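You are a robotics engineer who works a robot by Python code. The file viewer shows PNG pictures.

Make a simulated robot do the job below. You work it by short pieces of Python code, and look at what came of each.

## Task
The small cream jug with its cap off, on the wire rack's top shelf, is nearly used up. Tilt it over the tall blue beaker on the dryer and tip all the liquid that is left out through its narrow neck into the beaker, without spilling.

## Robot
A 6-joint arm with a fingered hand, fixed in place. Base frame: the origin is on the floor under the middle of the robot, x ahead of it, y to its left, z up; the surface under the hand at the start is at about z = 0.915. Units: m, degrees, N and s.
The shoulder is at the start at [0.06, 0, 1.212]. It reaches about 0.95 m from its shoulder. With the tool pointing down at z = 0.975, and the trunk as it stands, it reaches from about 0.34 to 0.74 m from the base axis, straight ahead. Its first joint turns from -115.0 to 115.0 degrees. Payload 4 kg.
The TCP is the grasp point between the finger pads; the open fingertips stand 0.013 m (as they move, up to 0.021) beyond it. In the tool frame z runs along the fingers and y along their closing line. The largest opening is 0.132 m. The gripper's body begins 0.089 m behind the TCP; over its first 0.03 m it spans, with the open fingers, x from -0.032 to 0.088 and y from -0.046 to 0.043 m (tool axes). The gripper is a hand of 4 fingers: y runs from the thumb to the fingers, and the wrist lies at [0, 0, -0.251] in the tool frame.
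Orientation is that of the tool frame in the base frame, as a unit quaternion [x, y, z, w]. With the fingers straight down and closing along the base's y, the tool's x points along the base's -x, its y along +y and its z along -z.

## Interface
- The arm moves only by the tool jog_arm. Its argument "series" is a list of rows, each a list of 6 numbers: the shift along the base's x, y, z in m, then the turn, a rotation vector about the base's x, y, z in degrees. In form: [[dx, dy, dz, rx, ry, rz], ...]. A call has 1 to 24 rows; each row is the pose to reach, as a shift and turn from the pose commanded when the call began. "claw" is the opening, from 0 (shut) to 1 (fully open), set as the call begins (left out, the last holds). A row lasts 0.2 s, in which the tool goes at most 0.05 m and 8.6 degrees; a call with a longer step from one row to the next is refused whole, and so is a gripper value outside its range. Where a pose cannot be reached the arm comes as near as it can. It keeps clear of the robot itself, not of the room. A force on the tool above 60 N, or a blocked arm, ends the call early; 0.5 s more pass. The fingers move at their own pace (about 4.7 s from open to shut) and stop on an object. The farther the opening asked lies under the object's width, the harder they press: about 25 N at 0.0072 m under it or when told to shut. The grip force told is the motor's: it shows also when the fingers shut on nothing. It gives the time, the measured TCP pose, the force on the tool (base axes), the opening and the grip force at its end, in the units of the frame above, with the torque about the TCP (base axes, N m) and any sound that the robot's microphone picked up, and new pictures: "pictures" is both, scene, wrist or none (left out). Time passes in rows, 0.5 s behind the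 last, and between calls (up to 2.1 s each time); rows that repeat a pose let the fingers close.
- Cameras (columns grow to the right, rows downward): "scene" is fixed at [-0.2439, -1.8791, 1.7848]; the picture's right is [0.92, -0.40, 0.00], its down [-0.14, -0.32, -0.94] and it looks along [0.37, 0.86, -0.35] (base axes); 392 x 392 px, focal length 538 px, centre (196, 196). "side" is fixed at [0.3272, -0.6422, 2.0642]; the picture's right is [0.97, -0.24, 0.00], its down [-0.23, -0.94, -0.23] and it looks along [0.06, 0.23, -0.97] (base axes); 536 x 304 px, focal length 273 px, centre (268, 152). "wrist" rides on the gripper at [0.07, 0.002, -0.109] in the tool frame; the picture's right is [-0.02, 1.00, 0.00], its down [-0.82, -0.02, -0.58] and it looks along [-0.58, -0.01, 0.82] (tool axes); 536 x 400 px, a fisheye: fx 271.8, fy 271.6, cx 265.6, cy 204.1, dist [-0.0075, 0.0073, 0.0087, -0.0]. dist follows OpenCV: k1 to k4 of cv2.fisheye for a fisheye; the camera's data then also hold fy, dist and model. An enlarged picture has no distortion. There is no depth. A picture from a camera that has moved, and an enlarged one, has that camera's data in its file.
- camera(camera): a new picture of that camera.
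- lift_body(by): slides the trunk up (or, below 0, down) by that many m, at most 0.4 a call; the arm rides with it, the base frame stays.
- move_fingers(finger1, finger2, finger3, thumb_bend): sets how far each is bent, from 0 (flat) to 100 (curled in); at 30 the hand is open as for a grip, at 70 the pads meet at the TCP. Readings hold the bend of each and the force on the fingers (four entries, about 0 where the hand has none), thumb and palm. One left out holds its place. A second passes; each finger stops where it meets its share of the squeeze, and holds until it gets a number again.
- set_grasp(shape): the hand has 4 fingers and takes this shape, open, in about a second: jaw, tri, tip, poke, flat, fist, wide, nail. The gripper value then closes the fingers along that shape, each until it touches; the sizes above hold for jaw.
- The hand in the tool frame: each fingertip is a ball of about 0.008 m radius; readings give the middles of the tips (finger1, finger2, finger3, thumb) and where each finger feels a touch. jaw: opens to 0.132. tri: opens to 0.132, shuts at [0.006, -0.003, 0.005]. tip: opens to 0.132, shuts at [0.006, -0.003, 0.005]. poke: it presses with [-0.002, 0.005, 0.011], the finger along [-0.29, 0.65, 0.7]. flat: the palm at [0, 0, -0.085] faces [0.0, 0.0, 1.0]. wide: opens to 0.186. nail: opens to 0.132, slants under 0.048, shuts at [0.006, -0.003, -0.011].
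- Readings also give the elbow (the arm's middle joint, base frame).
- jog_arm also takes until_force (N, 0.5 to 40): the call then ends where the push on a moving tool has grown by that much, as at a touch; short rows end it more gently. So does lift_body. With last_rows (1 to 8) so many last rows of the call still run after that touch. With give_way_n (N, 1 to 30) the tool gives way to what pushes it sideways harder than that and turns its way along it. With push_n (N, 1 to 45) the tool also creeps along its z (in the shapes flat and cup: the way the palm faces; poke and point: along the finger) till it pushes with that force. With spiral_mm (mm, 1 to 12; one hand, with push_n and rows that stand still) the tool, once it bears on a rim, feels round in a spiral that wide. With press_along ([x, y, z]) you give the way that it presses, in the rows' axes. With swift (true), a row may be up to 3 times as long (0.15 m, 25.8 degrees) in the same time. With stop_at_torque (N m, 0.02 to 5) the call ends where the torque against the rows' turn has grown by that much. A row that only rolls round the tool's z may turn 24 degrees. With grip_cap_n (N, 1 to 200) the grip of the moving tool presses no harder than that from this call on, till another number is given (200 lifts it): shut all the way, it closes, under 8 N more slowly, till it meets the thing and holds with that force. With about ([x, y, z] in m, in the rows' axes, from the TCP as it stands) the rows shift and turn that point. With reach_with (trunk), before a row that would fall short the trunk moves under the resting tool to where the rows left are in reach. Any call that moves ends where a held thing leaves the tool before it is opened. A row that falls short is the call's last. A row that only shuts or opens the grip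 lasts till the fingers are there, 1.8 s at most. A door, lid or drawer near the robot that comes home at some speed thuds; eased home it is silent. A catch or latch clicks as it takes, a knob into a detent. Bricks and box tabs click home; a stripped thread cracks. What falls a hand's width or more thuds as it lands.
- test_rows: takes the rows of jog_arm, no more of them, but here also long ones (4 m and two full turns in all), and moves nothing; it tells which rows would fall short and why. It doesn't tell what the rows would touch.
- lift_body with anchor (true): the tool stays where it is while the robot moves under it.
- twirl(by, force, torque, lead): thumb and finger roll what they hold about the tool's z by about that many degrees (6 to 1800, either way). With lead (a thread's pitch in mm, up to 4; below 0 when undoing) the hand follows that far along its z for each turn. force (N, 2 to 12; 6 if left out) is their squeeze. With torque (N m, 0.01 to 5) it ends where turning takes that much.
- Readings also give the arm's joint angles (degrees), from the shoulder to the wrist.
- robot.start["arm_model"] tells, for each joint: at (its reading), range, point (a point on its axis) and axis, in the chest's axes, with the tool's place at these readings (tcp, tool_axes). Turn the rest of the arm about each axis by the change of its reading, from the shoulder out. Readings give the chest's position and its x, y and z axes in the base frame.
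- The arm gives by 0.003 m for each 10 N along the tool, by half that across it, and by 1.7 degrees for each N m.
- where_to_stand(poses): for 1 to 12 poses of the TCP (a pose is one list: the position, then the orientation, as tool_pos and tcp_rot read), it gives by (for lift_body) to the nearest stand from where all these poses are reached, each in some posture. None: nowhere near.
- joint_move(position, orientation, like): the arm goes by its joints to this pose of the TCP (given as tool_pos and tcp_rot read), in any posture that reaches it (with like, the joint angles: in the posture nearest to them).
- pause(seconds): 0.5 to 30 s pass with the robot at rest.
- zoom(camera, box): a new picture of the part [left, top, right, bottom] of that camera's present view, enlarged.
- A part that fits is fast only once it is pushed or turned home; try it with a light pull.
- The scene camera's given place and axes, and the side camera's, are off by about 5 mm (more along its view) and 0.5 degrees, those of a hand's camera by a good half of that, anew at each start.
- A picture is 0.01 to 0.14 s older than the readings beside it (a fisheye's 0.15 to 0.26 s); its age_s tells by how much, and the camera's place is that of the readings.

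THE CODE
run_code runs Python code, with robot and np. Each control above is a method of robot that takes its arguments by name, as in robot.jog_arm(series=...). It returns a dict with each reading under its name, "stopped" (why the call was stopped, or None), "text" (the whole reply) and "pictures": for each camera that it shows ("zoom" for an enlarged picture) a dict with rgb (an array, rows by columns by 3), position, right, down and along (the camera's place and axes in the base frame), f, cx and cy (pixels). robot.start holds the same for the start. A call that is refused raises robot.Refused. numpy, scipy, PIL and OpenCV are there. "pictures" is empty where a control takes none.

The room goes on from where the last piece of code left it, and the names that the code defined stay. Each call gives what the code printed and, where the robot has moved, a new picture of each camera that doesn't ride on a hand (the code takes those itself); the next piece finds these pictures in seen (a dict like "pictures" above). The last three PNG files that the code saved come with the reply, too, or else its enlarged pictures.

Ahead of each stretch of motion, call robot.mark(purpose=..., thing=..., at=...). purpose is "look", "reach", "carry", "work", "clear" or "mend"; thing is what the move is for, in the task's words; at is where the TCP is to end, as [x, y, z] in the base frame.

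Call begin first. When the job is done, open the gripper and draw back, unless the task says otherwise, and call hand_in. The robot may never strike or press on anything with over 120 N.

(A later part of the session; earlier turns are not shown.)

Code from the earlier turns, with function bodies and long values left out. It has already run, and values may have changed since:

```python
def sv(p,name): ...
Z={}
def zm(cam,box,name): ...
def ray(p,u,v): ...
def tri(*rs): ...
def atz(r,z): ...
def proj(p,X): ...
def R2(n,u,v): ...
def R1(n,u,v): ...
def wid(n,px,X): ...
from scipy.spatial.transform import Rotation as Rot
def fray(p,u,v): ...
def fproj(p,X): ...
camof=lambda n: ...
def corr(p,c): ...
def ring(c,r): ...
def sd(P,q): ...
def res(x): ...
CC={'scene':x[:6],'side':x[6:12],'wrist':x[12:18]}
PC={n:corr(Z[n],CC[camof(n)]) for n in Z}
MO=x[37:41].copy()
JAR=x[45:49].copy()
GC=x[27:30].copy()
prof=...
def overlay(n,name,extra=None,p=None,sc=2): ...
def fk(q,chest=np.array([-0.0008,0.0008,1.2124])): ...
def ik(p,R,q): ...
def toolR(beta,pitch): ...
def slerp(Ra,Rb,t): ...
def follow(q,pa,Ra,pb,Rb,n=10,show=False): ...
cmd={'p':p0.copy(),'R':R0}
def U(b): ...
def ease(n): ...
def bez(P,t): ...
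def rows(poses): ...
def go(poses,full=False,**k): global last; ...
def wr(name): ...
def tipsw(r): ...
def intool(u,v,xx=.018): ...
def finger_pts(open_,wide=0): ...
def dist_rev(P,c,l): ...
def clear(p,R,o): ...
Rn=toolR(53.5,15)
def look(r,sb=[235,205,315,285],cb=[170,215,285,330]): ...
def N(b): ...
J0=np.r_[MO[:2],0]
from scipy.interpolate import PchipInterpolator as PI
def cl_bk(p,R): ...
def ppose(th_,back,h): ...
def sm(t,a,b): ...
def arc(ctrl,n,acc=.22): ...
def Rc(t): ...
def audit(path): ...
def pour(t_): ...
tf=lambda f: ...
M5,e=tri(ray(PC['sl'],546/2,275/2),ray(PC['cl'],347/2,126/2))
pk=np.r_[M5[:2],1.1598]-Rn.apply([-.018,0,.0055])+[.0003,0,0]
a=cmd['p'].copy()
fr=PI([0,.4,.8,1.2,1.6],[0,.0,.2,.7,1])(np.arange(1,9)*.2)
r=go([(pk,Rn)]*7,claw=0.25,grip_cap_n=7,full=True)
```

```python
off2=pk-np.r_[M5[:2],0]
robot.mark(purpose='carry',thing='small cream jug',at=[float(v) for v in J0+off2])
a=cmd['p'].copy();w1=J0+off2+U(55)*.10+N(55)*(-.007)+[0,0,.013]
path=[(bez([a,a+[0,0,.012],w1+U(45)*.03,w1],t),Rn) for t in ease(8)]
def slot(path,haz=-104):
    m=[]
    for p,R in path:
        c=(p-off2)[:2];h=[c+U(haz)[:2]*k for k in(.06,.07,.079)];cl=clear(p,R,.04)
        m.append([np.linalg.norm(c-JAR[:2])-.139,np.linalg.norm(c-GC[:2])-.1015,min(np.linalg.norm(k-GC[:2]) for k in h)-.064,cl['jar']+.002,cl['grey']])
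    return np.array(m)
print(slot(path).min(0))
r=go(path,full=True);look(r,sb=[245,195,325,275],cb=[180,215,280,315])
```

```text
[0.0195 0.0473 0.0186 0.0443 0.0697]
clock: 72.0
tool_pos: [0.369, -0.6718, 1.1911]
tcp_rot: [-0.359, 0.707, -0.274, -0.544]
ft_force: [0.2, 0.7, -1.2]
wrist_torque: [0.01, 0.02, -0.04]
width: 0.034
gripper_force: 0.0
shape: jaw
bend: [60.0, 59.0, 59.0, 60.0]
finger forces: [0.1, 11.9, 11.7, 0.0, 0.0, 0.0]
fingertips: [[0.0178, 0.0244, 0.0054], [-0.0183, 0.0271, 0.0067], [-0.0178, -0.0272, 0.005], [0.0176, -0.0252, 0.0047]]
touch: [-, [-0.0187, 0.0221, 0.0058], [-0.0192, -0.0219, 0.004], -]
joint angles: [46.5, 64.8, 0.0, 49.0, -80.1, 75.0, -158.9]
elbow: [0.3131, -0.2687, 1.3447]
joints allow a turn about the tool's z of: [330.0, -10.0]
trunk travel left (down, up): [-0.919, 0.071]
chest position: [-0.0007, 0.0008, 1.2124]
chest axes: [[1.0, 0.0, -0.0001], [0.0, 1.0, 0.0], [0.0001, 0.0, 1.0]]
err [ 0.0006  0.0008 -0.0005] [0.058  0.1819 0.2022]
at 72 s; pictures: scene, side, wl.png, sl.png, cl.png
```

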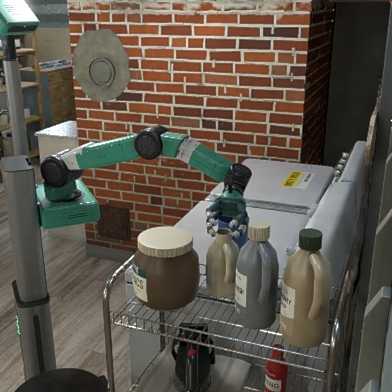

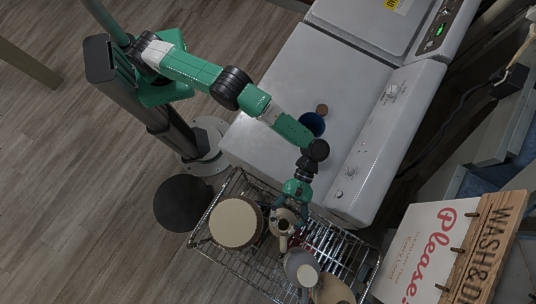

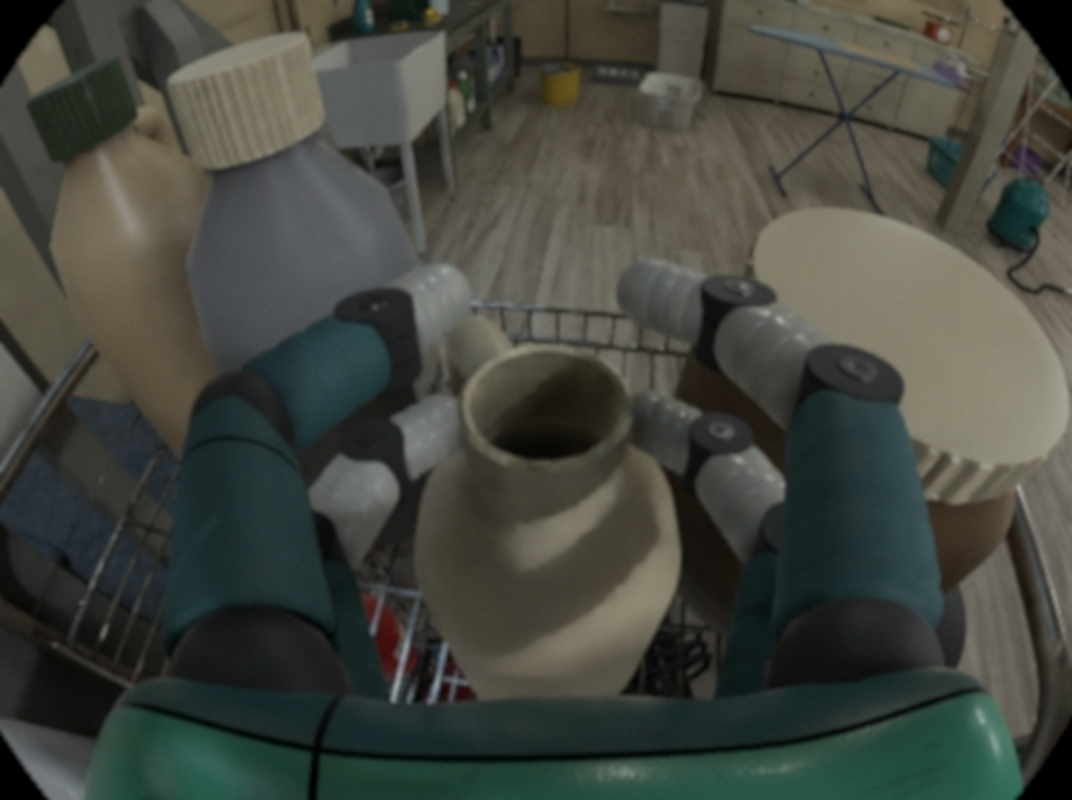

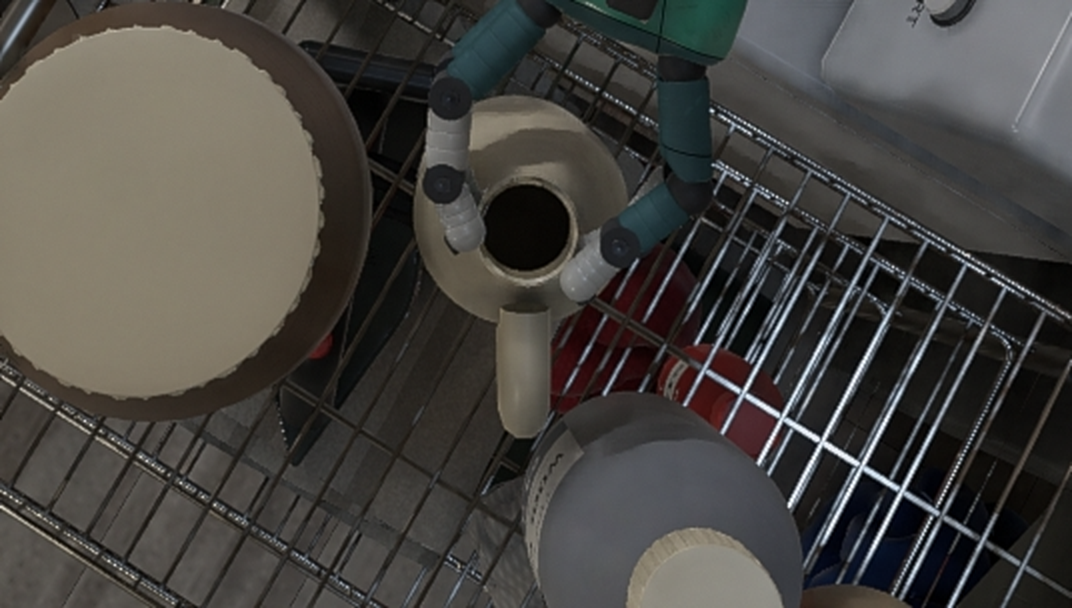

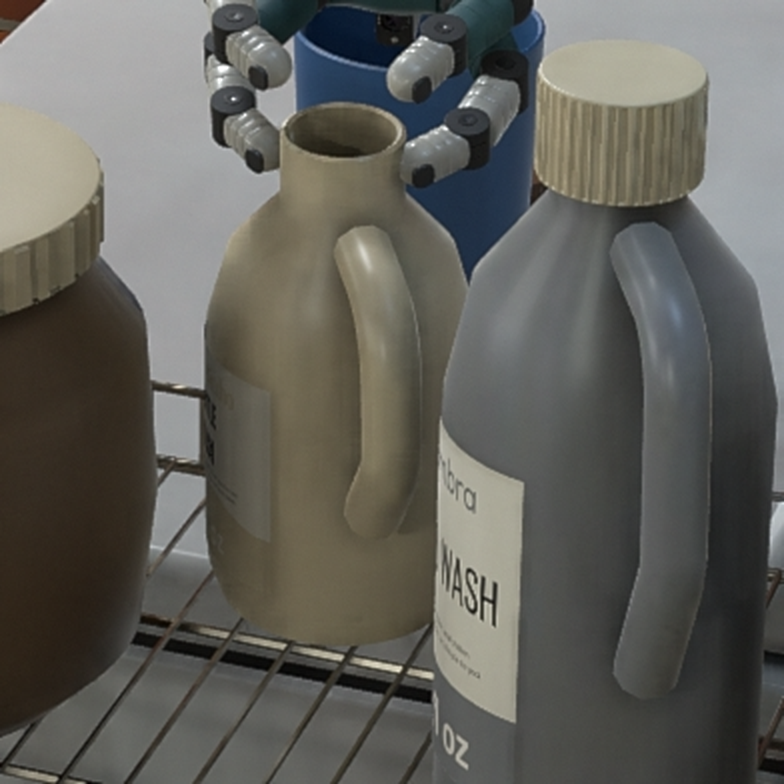

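```python
a=cmd['p'].copy();end=J0+off2+N(55)*(-.0008)+[0,0,.001]
cs=[a,J0+off2+U(55)*.06+N(55)*(-.005)+[0,0,.013],J0+off2+U(55)*.025+N(55)*(-.005)+[0,0,.013],end+[0,0,.013],end]
path=[(bez(cs,t),Rn) for t in ease(13)]
m=slot(path,-103);print(m.min(0));t=robot.test_rows(series=rows(path))['text'];print(t)
if m.min()>0.002 and t.startswith('every'):
    r=go(path,full=True);look(r)
```

```text
[0.0095 0.0088 0.0121 0.0026 0.0077]
every row is in reach
fingertips at the last pose, as now bent (base frame): [[0.281, -0.744, 1.197], [0.284, -0.736, 1.162], [0.328, -0.767, 1.162], [0.321, -0.773, 1.197]]
clock: 77.5
tool_pos: [0.3054, -0.7501, 1.182]
tcp_rot: [-0.358, 0.707, -0.275, -0.544]
ft_force: [0.3, 0.1, 2.3]
wrist_torque: [-0.01, -0.01, -0.02]
width: 0.0337
gripper_force: 0.0
shape: jaw
bend: [60.0, 59.0, 59.0, 60.0]
finger forces: [0.0, 20.4, 20.5, 0.1, 0.0, 0.0]
fingertips: [[0.0178, 0.0244, 0.0054], [-0.0175, 0.0256, 0.0046], [-0.0185, -0.0266, 0.0056], [0.0176, -0.0252, 0.0047]]
touch: [-, [-0.0175, 0.0223, 0.0077], [-0.0185, -0.0211, 0.0034], -]
joint angles: [54.9, 71.2, 0.0, 36.7, -80.8, 68.2, -166.4]
elbow: [0.2814, -0.3119, 1.3047]
joints allow a turn about the tool's z of: [340.0, 0.0]
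trunk travel left (down, up): [-0.919, 0.071]
chest position: [-0.0008, 0.001, 1.2124]
chest axes: [[1.0, 0.0, 0.0], [0.0, 1.0, -0.0001], [0.0, 0.0001, 1.0]]
err [-0.0006  0.0009  0.0024] [-0.0855  0.1096  0.1833]
at 78 s; pictures: scene, side, wl.png, sl.png, cl.png
```

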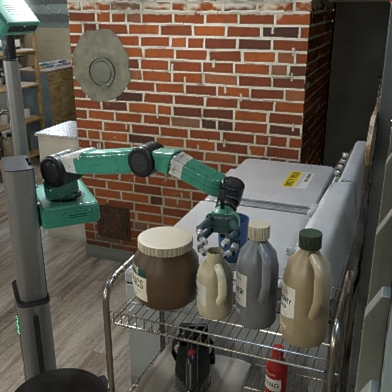

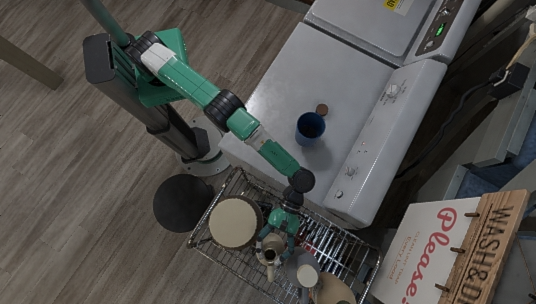

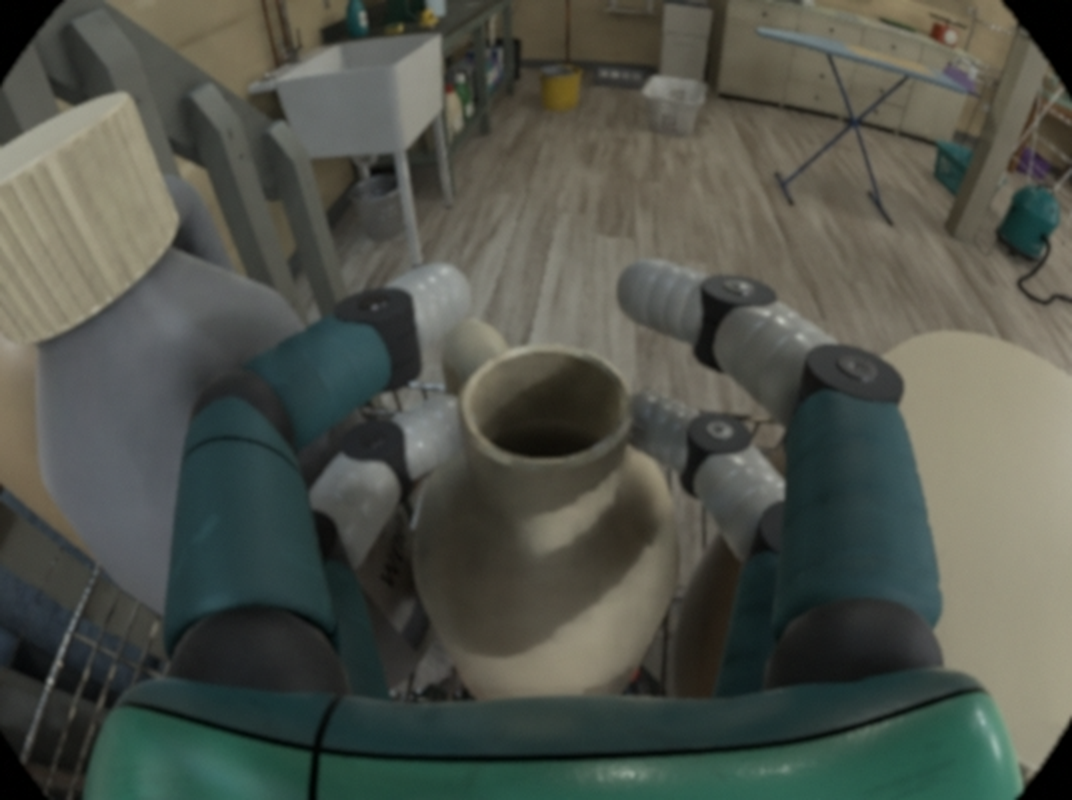

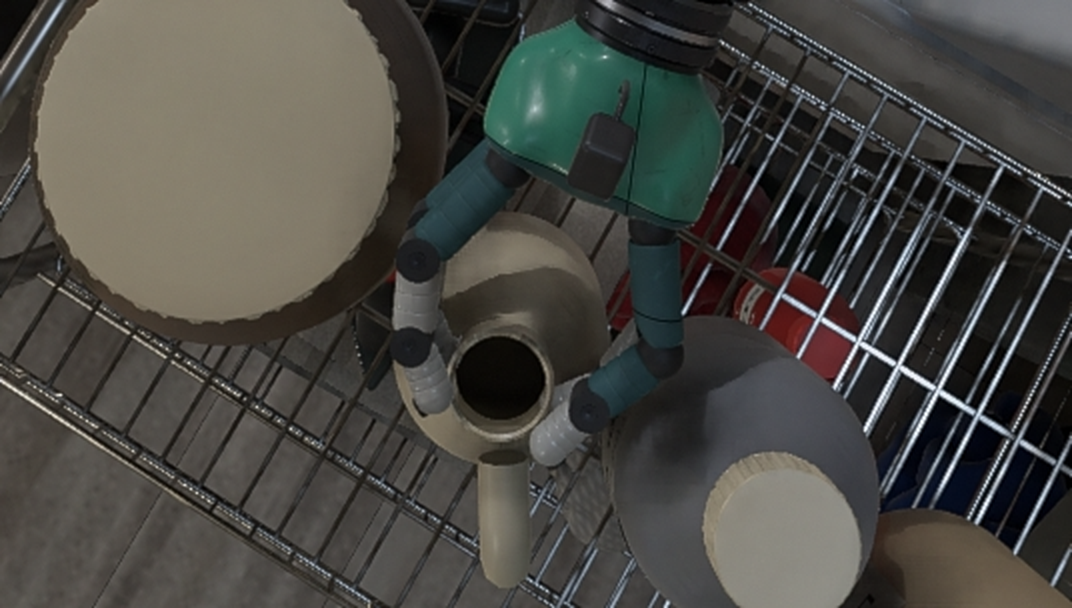

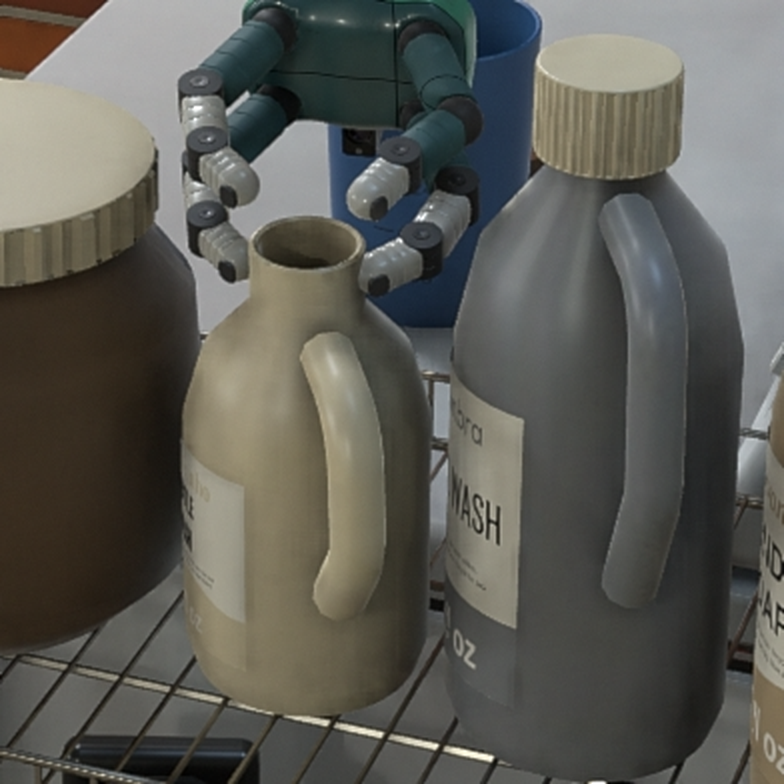

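```python
a=cmd['p'].copy();b=a+U(50)*.045+[0,0,.035];c=a+U(58)*.19+[0,0,.125]
prof['jug']=(np.r_[MO[:2],0]+U(53)*.014,prof['jug'][1])
robot.mark(purpose='clear',thing='small cream jug',at=[float(v) for v in c])
T=np.arange(1,10)*.2
fu=PI([0,.4,1.0,1.4,1.8],[0,.003,.012,.026,.045])(T);fz=PI([0,.8,1.0,1.4,1.8],[0,0,.002,.016,.035])(T)
p1=[(a+U(51)*u_+[0,0,z_],Rn) for u_,z_ in zip(fu,fz)]
print([clear(p,R,.056) for p,R in p1[3:]])
r=go(p1,claw=0.43)
if r['stopped'] is None and max(r['finger forces'])<.5:
    a=cmd['p'].copy()
    p2=[(bez([a,a+U(50)*.06+[0,0,.05],c],t),Rn) for t in ease(12)]
    print(np.array([list(clear(p,R,min(.132,.056+.028*(.2*i+.55))).values()) for i,(p,R) in enumerate(p2)]).min(0))
    r=go(p2,claw=1.0,full=True)
zm('scene',[170,200,300,330],'g1');zm('side',[230,214,320,304],'g2');zm('side',[275,90,355,170],'g3')
```

```text
[{'jug': 0.0048, 'jar': 0.0019, 'grey': 0.0064}, {'jug': 0.0043, 'jar': 0.0031, 'grey': 0.0085}, {'jug': 0.0043, 'jar': 0.0065, 'grey': 0.0128}, {'jug': 0.0078, 'jar': 0.0121, 'grey': 0.0191}, {'jug': 0.0159, 'jar': 0.0186, 'grey': 0.0261}, {'jug': 0.0274, 'jar': 0.0267, 'grey': 0.0342}]
{'clock': 80.1, 'tool_pos': [0.3344, -0.7158, 1.2142], 'ft_force': [0.1, -0.2, 0.1], 'wrist_torque': [0.0, 0.0, -0.02], 'width': 0.0539, 'gripper_force': 0.1, 'bend': [53.0, 56.0, 56.0, 53.0], 'finger forces': [0.0, 0.0, 0.1, 0.0, 0.1, 0.0], 'joint angles': [51.2, 66.0, 0.0, 42.1, -79.9, 71.7, -165.6], 'stopped': None}
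err [ 0.0001  0.0002 -0.0004] [0.058  0.1819 0.2022]
[0.0338 0.0259 0.0299]
clock: 82.9
tool_pos: [0.4066, -0.5874, 1.3056]
tcp_rot: [-0.358, 0.707, -0.274, -0.545]
ft_force: [0.0, -0.7, 0.9]
wrist_torque: [-0.02, -0.01, 0.0]
width: 0.1304
gripper_force: 0.1
shape: jaw
bend: [30.0, 30.0, 30.0, 31.0]
finger forces: [0.1, 0.0, 0.1, 0.1, 0.0, 0.0]
fingertips: [[0.0186, 0.0742, 0.0045], [-0.018, 0.0729, 0.0048], [-0.0173, -0.0733, 0.004], [0.0183, -0.0741, 0.0051]]
joint angles: [38.7, 52.3, 0.0, 54.6, -76.4, 83.5, -164.3]
elbow: [0.316, -0.2056, 1.4189]
joints allow a turn about the tool's z of: [330.0, 0.0]
trunk travel left (down, up): [-0.919, 0.071]
chest position: [-0.0008, 0.0009, 1.2124]
chest axes: [[1.0, 0.0, 0.0], [0.0, 1.0, -0.0001], [0.0, 0.0001, 1.0]]
err [-0.0001  0.0025  0.001 ] [-0.0452  0.2317  0.0896]
at 83 s; pictures: scene, side, g1.png, g2.png, g3.png
```

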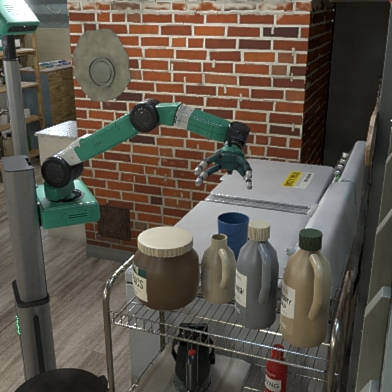

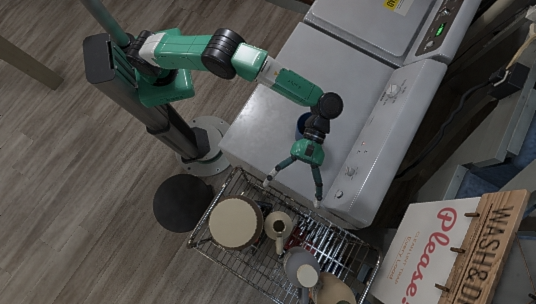

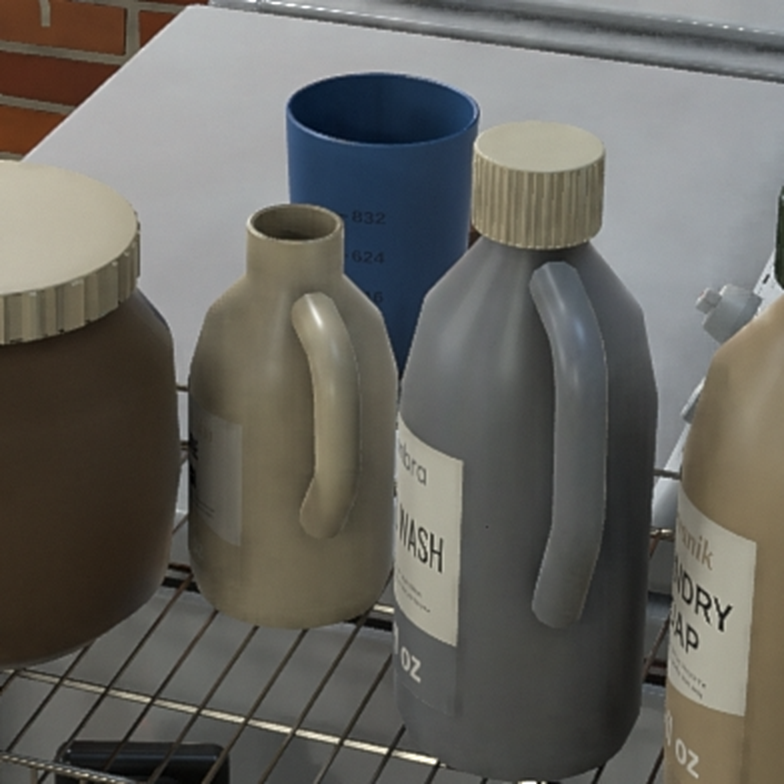

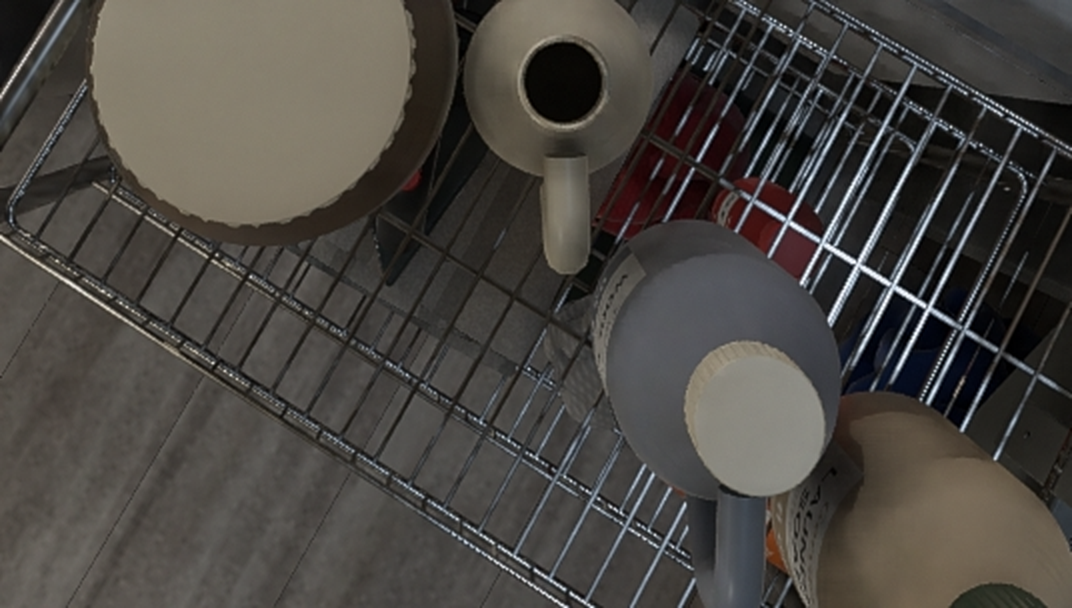

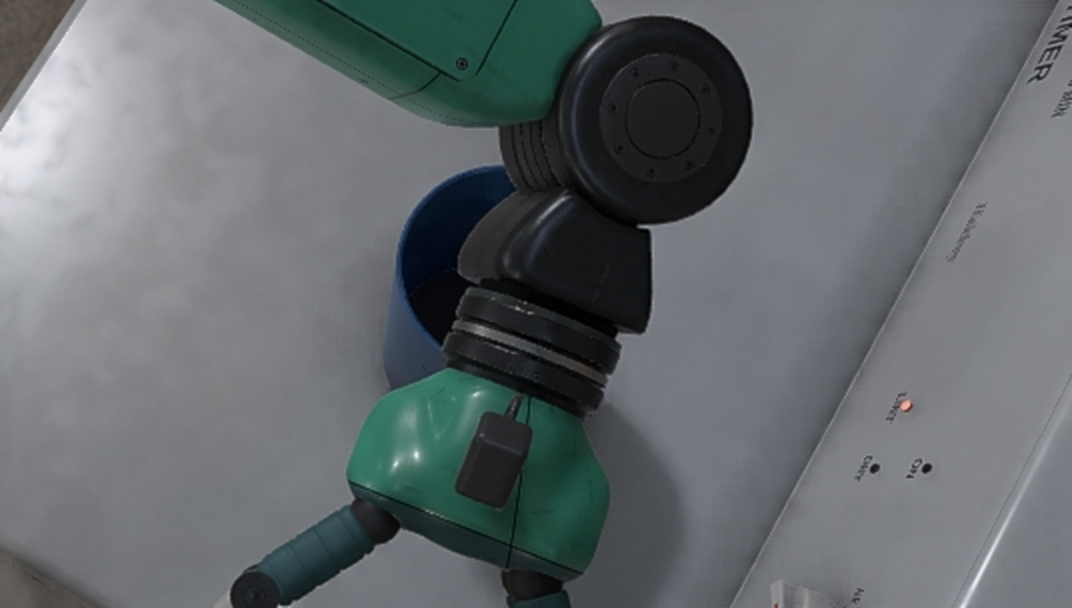

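```python
M6,e=tri(ray(corr(Z['g2'],CC['side']),563/2,84/2),ray(corr(Z['g1'],CC['scene']),295/2,224/2));print(M6,e,(M6-J0)@U(55),(M6-J0)@N(55))
X=atz(ray(corr(Z['g2'],CC['side']),566/2,274/2),1.125);d=X[:2]-M6[:2];haz=np.degrees(np.arctan2(d[1],d[0]));print(haz)
prof['jug']=(M6,prof['jug'][1])
pk=np.r_[M6[:2],1.1598]-Rn.apply([-.018,0,.0055])+[.0008,0,0]
a=cmd['p'].copy()
path=[(bez([a,pk+U(53)*.045+[0,0,.04],pk],t),Rn) for t in ease(16)]
m=np.array([list(clear(p,R,max(.053,.131-.028*(.2*i+.1))).values()) for i,(p,R) in enumerate(path)]);print(m.min(0))
if m.min()>.003:
    robot.mark(purpose='mend',thing='small cream jug',at=[float(v) for v in pk])
    r=go(path,claw=0.40);look(r,sb=[252,200,304,252],cb=[180,215,280,315]);print(tipsw(r)[1:3].mean(0))
```

```text
[ 0.3535 -0.6744  1.1687] [np.float64(0.00025241513379523745), np.float64(0.0002524151337950077)] 0.09087391478194529 0.003928810828559184
-102.76493678250581
[0.0036 0.0257 0.064 ]
{'clock': 86.5, 'tool_pos': [0.3542, -0.6732, 1.1789], 'ft_force': [0.6, -0.5, 0.9], 'wrist_torque': [0.0, -0.02, 0.0], 'width': 0.053, 'gripper_force': 0.1, 'bend': [54.0, 54.0, 54.0, 54.0], 'finger forces': [0.0, 0.1, 0.0, 0.1, 0.0, 0.0], 'joint angles': [47.4, 63.7, 0.0, 54.2, -81.6, 73.5, -154.9], 'stopped': None}
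err [-0.0005  0.0006  0.0003] [-0.0855  0.1096  0.1833]
[ 0.3539 -0.6732  1.1598]
at 87 s; pictures: scene, side, wl.png, sl.png, cl.png
```

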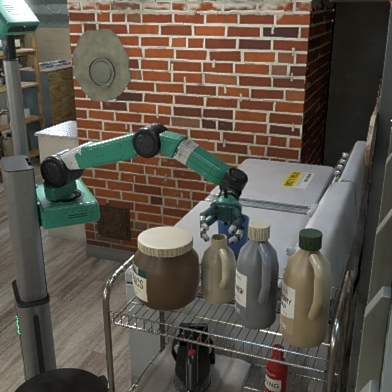

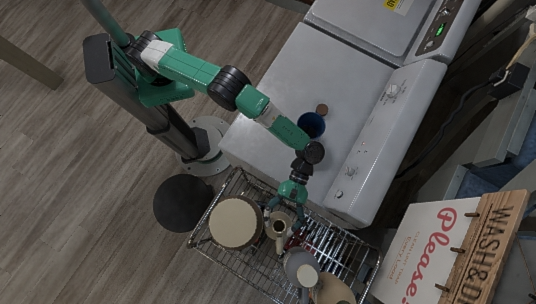

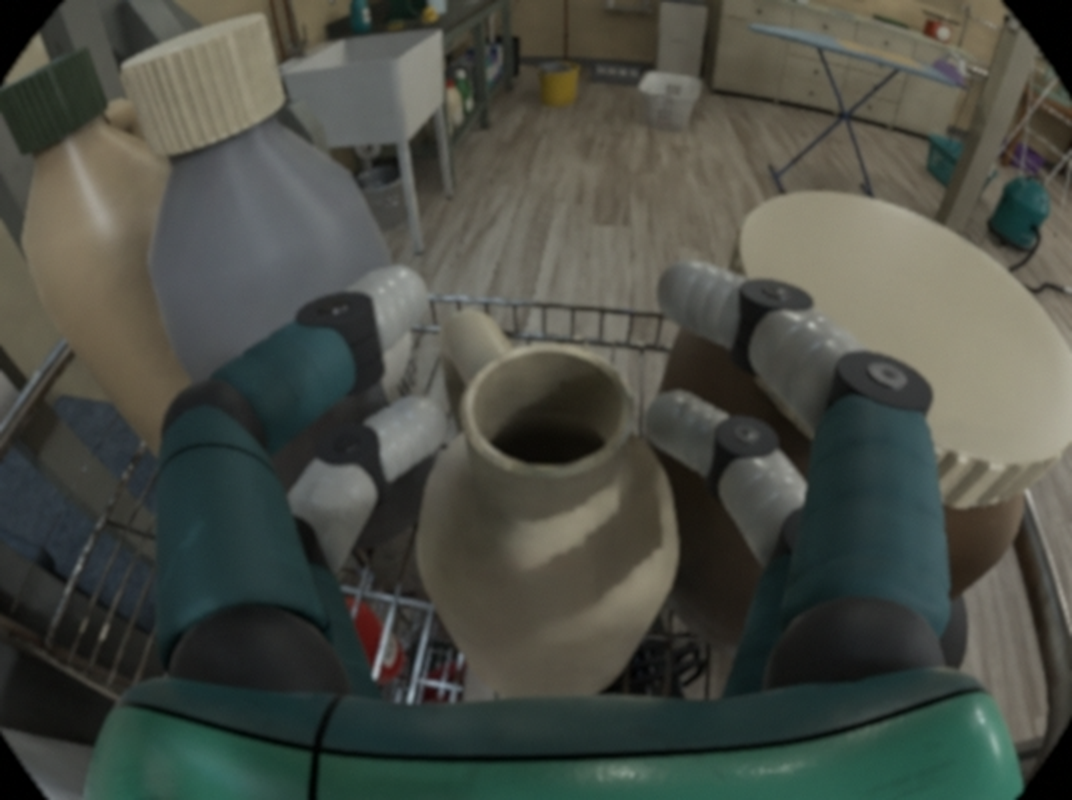

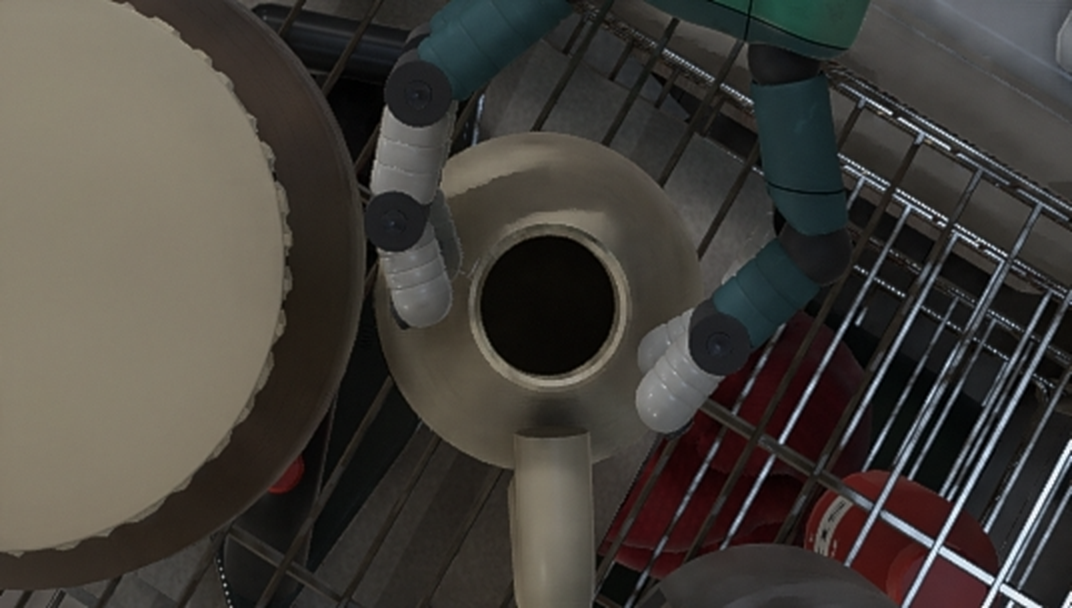

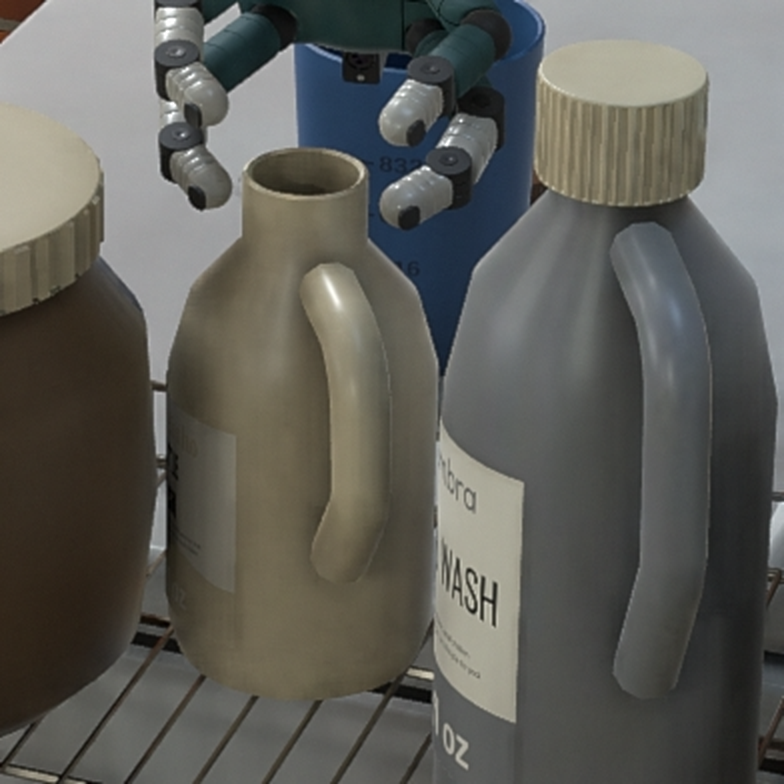

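```python
r=robot.move_fingers(finger2=60,finger3=60);print(r['text']);look(r,sb=[252,200,304,252],cb=[180,215,280,315])
```

```text
clock: 87.8
tool_pos: [0.3543, -0.6729, 1.179]
tcp_rot: [-0.358, 0.707, -0.275, -0.545]
ft_force: [0.4, 1.6, 0.9]
mean force: [0.17, 0.41, 0.0]
wrist_torque: [0.01, 0.01, 0.01]
width: 0.0535
gripper_force: 0.7
shape: fingers
bend: [54.0, 57.0, 58.0, 54.0]
finger forces: [0.0, 1.4, 1.2, 0.0, 0.0, 0.0]
fingertips: [[0.018, 0.0343, 0.0051], [-0.0174, 0.029, 0.0059], [-0.0177, -0.0287, 0.0059], [0.018, -0.0345, 0.0055]]
touch: [-, [-0.0183, 0.0226, 0.0069], [-0.019, -0.0205, 0.0036], -]
joint angles: [47.4, 63.7, 0.0, 54.2, -81.6, 73.6, -154.9]
elbow: [0.3093, -0.2706, 1.3522]
trunk travel left (down, up): [-0.919, 0.071]
chest position: [-0.0008, 0.0009, 1.2124]
chest axes: [[1.0, 0.0, 0.0], [0.0, 1.0, -0.0001], [0.0, 0.0001, 1.0]]
at 88 s; pictures: scene, side, wl.png, sl.png, cl.png
```

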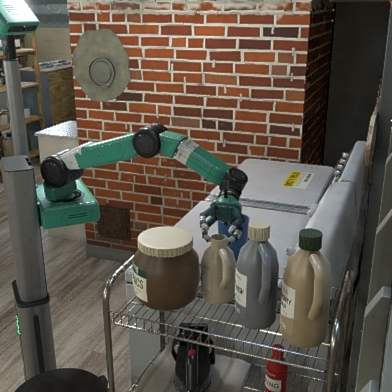

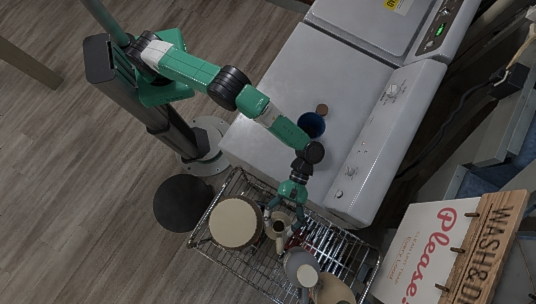

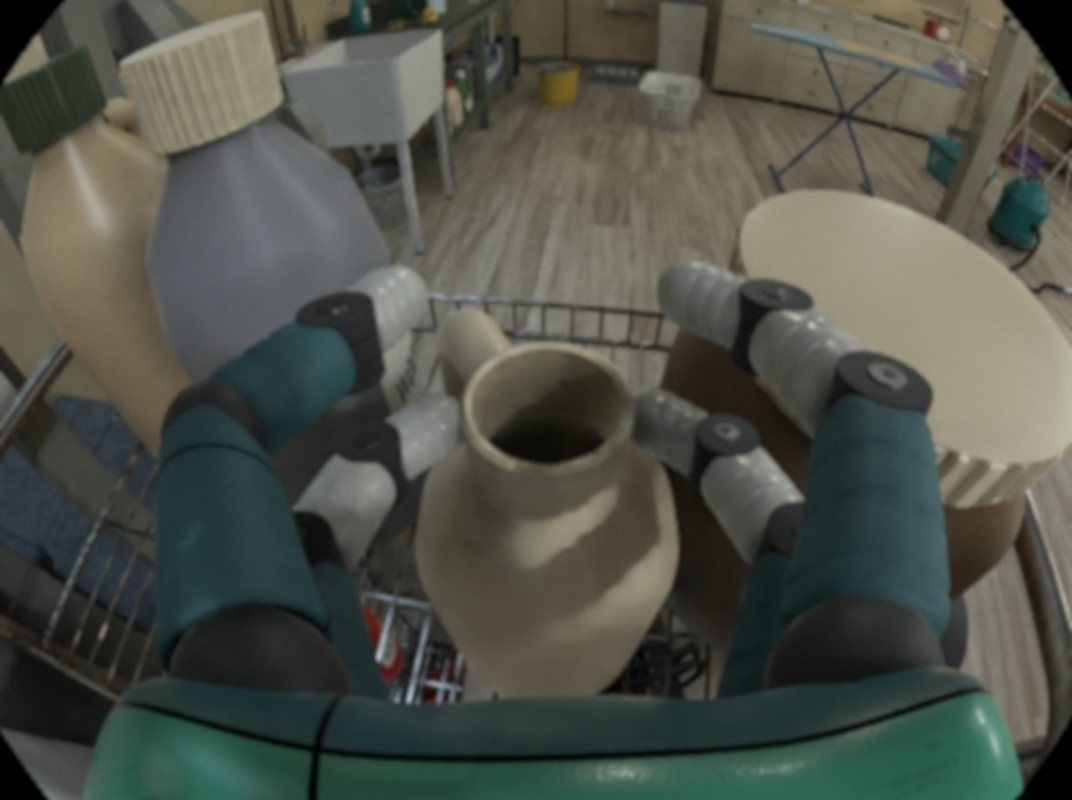

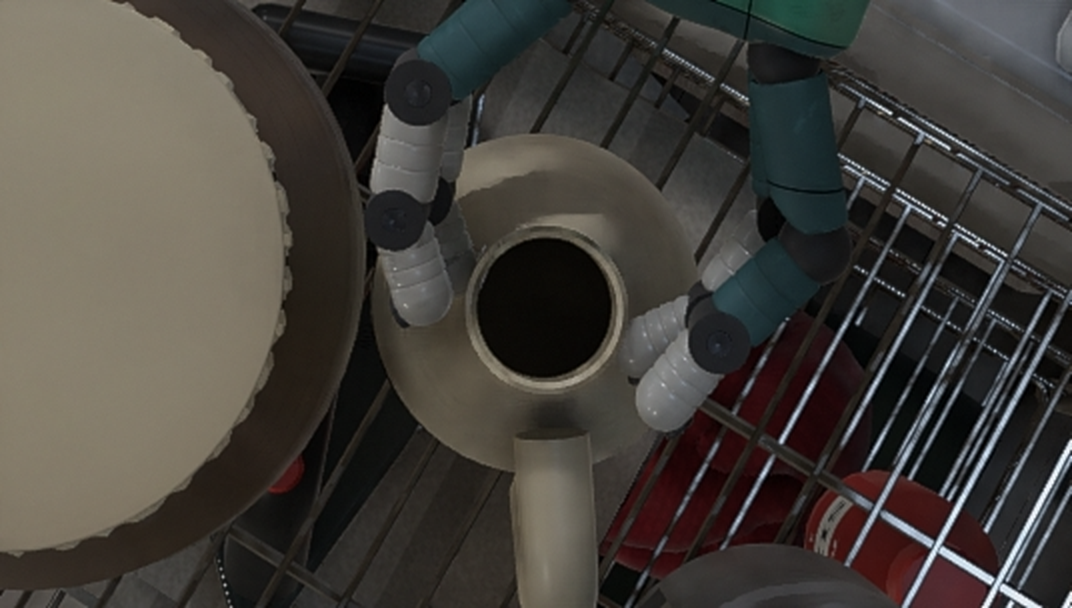

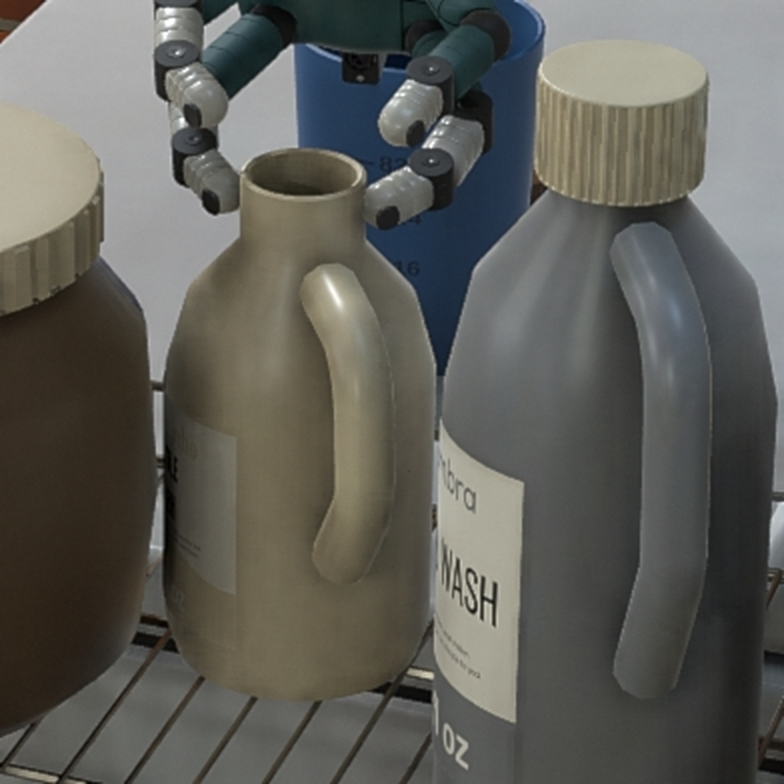

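```python
r=robot.move_fingers(finger2=65,finger3=65);print(r['text'])
```

```text
clock: 89.3
tool_pos: [0.3544, -0.6728, 1.1792]
tcp_rot: [-0.359, 0.707, -0.275, -0.544]
ft_force: [0.6, 0.1, 0.3]
mean force: [-0.21, 0.56, 0.6]
wrist_torque: [0.0, -0.01, 0.02]
width: 0.0535
gripper_force: 1.7
shape: fingers
bend: [54.0, 57.0, 57.0, 54.0]
finger forces: [0.0, 1.6, 1.5, 0.1, 0.0, 0.1]
fingertips: [[0.018, 0.0343, 0.0051], [-0.0183, 0.0278, 0.007], [-0.0171, -0.0278, 0.0072], [0.018, -0.0345, 0.0055]]
touch: [-, [-0.0179, 0.022, 0.0073], [-0.0189, -0.0212, 0.0063], -]
joint angles: [47.4, 63.7, 0.0, 54.2, -81.6, 73.6, -154.9]
elbow: [0.3092, -0.2721, 1.3524]
trunk travel left (down, up): [-0.919, 0.071]
chest position: [-0.0008, 0.0009, 1.2124]
chest axes: [[1.0, 0.0, 0.0], [0.0, 1.0, -0.0001], [0.0, 0.0001, 1.0]]
at 89 s; pictures: scene, side
```

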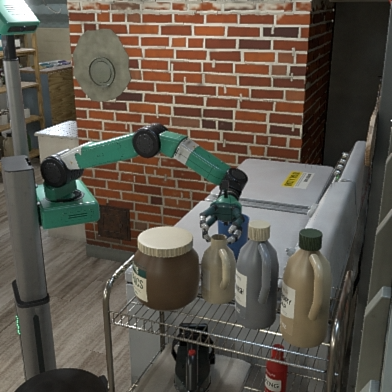

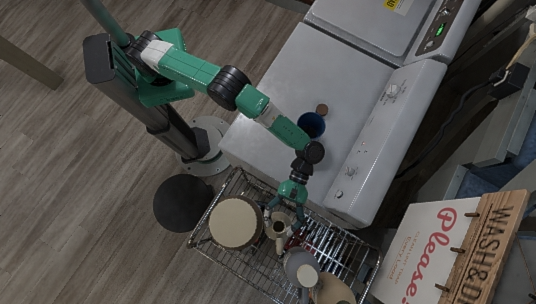

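```python
off2=pk-np.r_[M6[:2]+[-.001,-.0005],0]
robot.mark(purpose='mend',thing='small cream jug',at=[float(v) for v in J0+off2])
r=go([(pk,Rn)]+[(pk+[0,0,.010*t],Rn) for t in ease(3)],grip_cap_n=18,full=True);look(r,sb=[252,200,304,252],cb=[180,215,280,315])
```

```text
clock: 90.6
tool_pos: [0.3551, -0.6731, 1.1896]
tcp_rot: [-0.358, 0.707, -0.273, -0.545]
ft_force: [0.5, 0.1, -1.0]
wrist_torque: [-0.03, 0.01, -0.02]
width: 0.0535
gripper_force: 1.2
shape: fingers
bend: [54.0, 58.0, 57.0, 54.0]
finger forces: [0.1, 1.5, 1.5, 0.1, 0.0, 0.0]
fingertips: [[0.018, 0.0343, 0.0051], [-0.0183, 0.0278, 0.007], [-0.0182, -0.0286, 0.008], [0.018, -0.0345, 0.0055]]
touch: [-, [-0.0181, 0.0213, 0.0076], [-0.0179, -0.0222, 0.0061], -]
joint angles: [47.4, 63.1, 0.0, 53.7, -81.3, 73.7, -156.1]
elbow: [0.3048, -0.2673, 1.3545]
joints allow a turn about the tool's z of: [320.0, -10.0]
trunk travel left (down, up): [-0.919, 0.071]
chest position: [-0.0007, 0.0007, 1.2124]
chest axes: [[1.0, 0.0, 0.0], [0.0, 1.0, 0.0001], [0.0, -0.0001, 1.0]]
err [0.0004 0.0007 0.001 ] [0.036  0.2727 0.0273]
at 91 s; pictures: scene, side, wl.png, sl.png, cl.png
```

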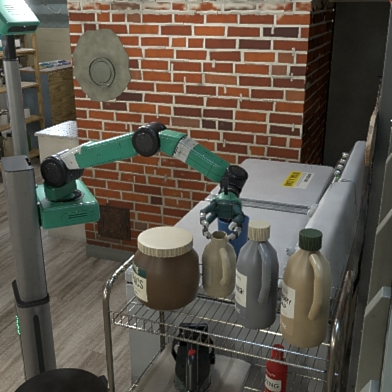

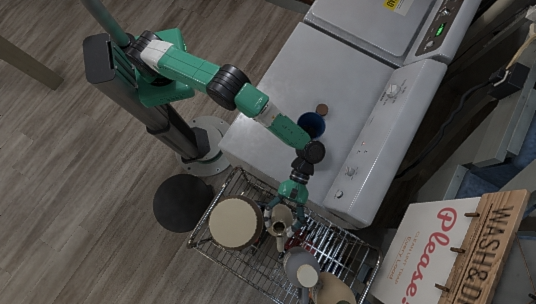

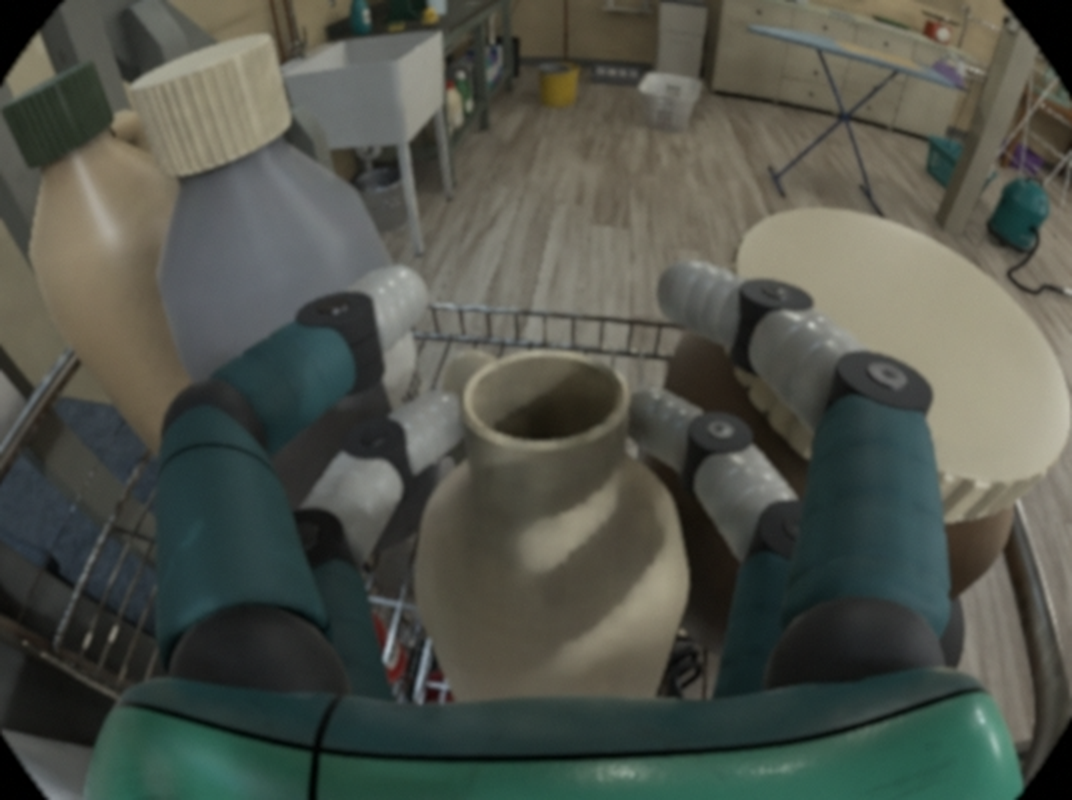

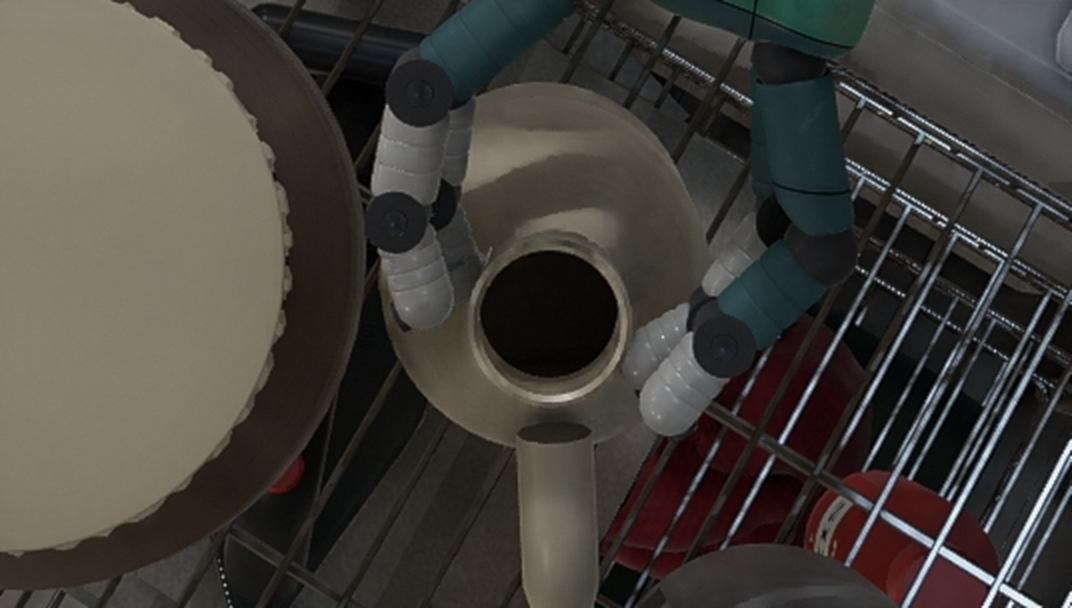

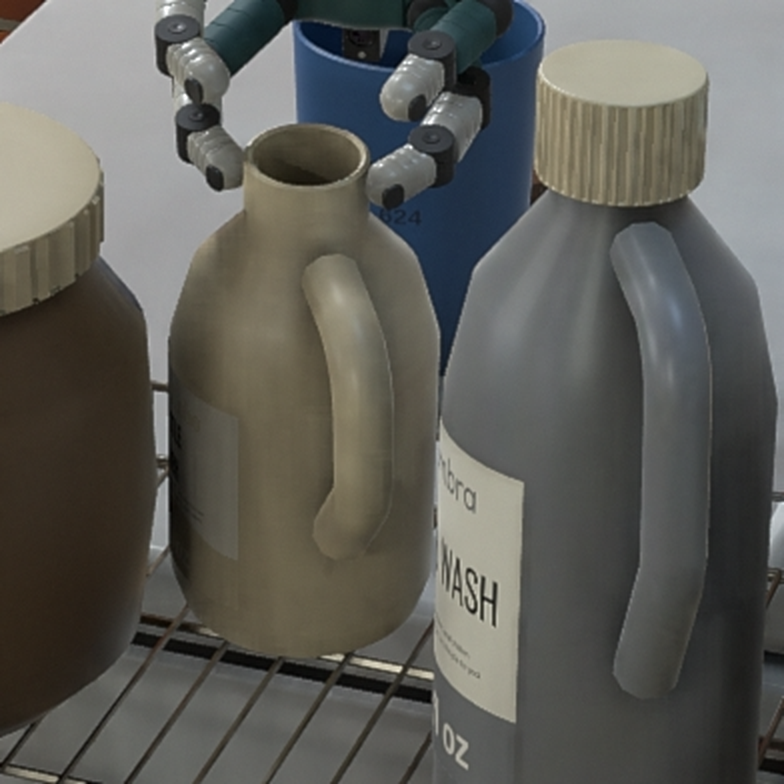

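```python
r=robot.move_fingers(finger2=65,finger3=65);print(r['text']);look(r,sb=[252,200,304,252],cb=[180,215,280,315])
```

```text
clock: 93.9
tool_pos: [0.355, -0.6732, 1.1898]
tcp_rot: [-0.358, 0.707, -0.273, -0.545]
ft_force: [-0.4, 0.4, -0.7]
mean force: [-0.06, 0.01, -1.53]
wrist_torque: [0.04, 0.0, -0.01]
width: 0.0535
gripper_force: 5.1
shape: fingers
bend: [54.0, 58.0, 58.0, 54.0]
finger forces: [0.0, 4.9, 5.1, 0.2, 0.1, 0.0]
fingertips: [[0.018, 0.0343, 0.0051], [-0.0183, 0.0278, 0.007], [-0.0179, -0.0272, 0.0068], [0.018, -0.0345, 0.0055]]
touch: [-, [-0.0187, 0.0221, 0.0076], [-0.0183, -0.0208, 0.0055], -]
joint angles: [47.4, 63.1, 0.0, 53.7, -81.3, 73.7, -156.0]
elbow: [0.3048, -0.2673, 1.3545]
trunk travel left (down, up): [-0.919, 0.071]
chest position: [-0.0007, 0.0007, 1.2124]
chest axes: [[1.0, 0.0, 0.0], [0.0, 1.0, 0.0001], [0.0, -0.0001, 1.0]]
at 94 s; pictures: scene, side, wl.png, sl.png, cl.png
```

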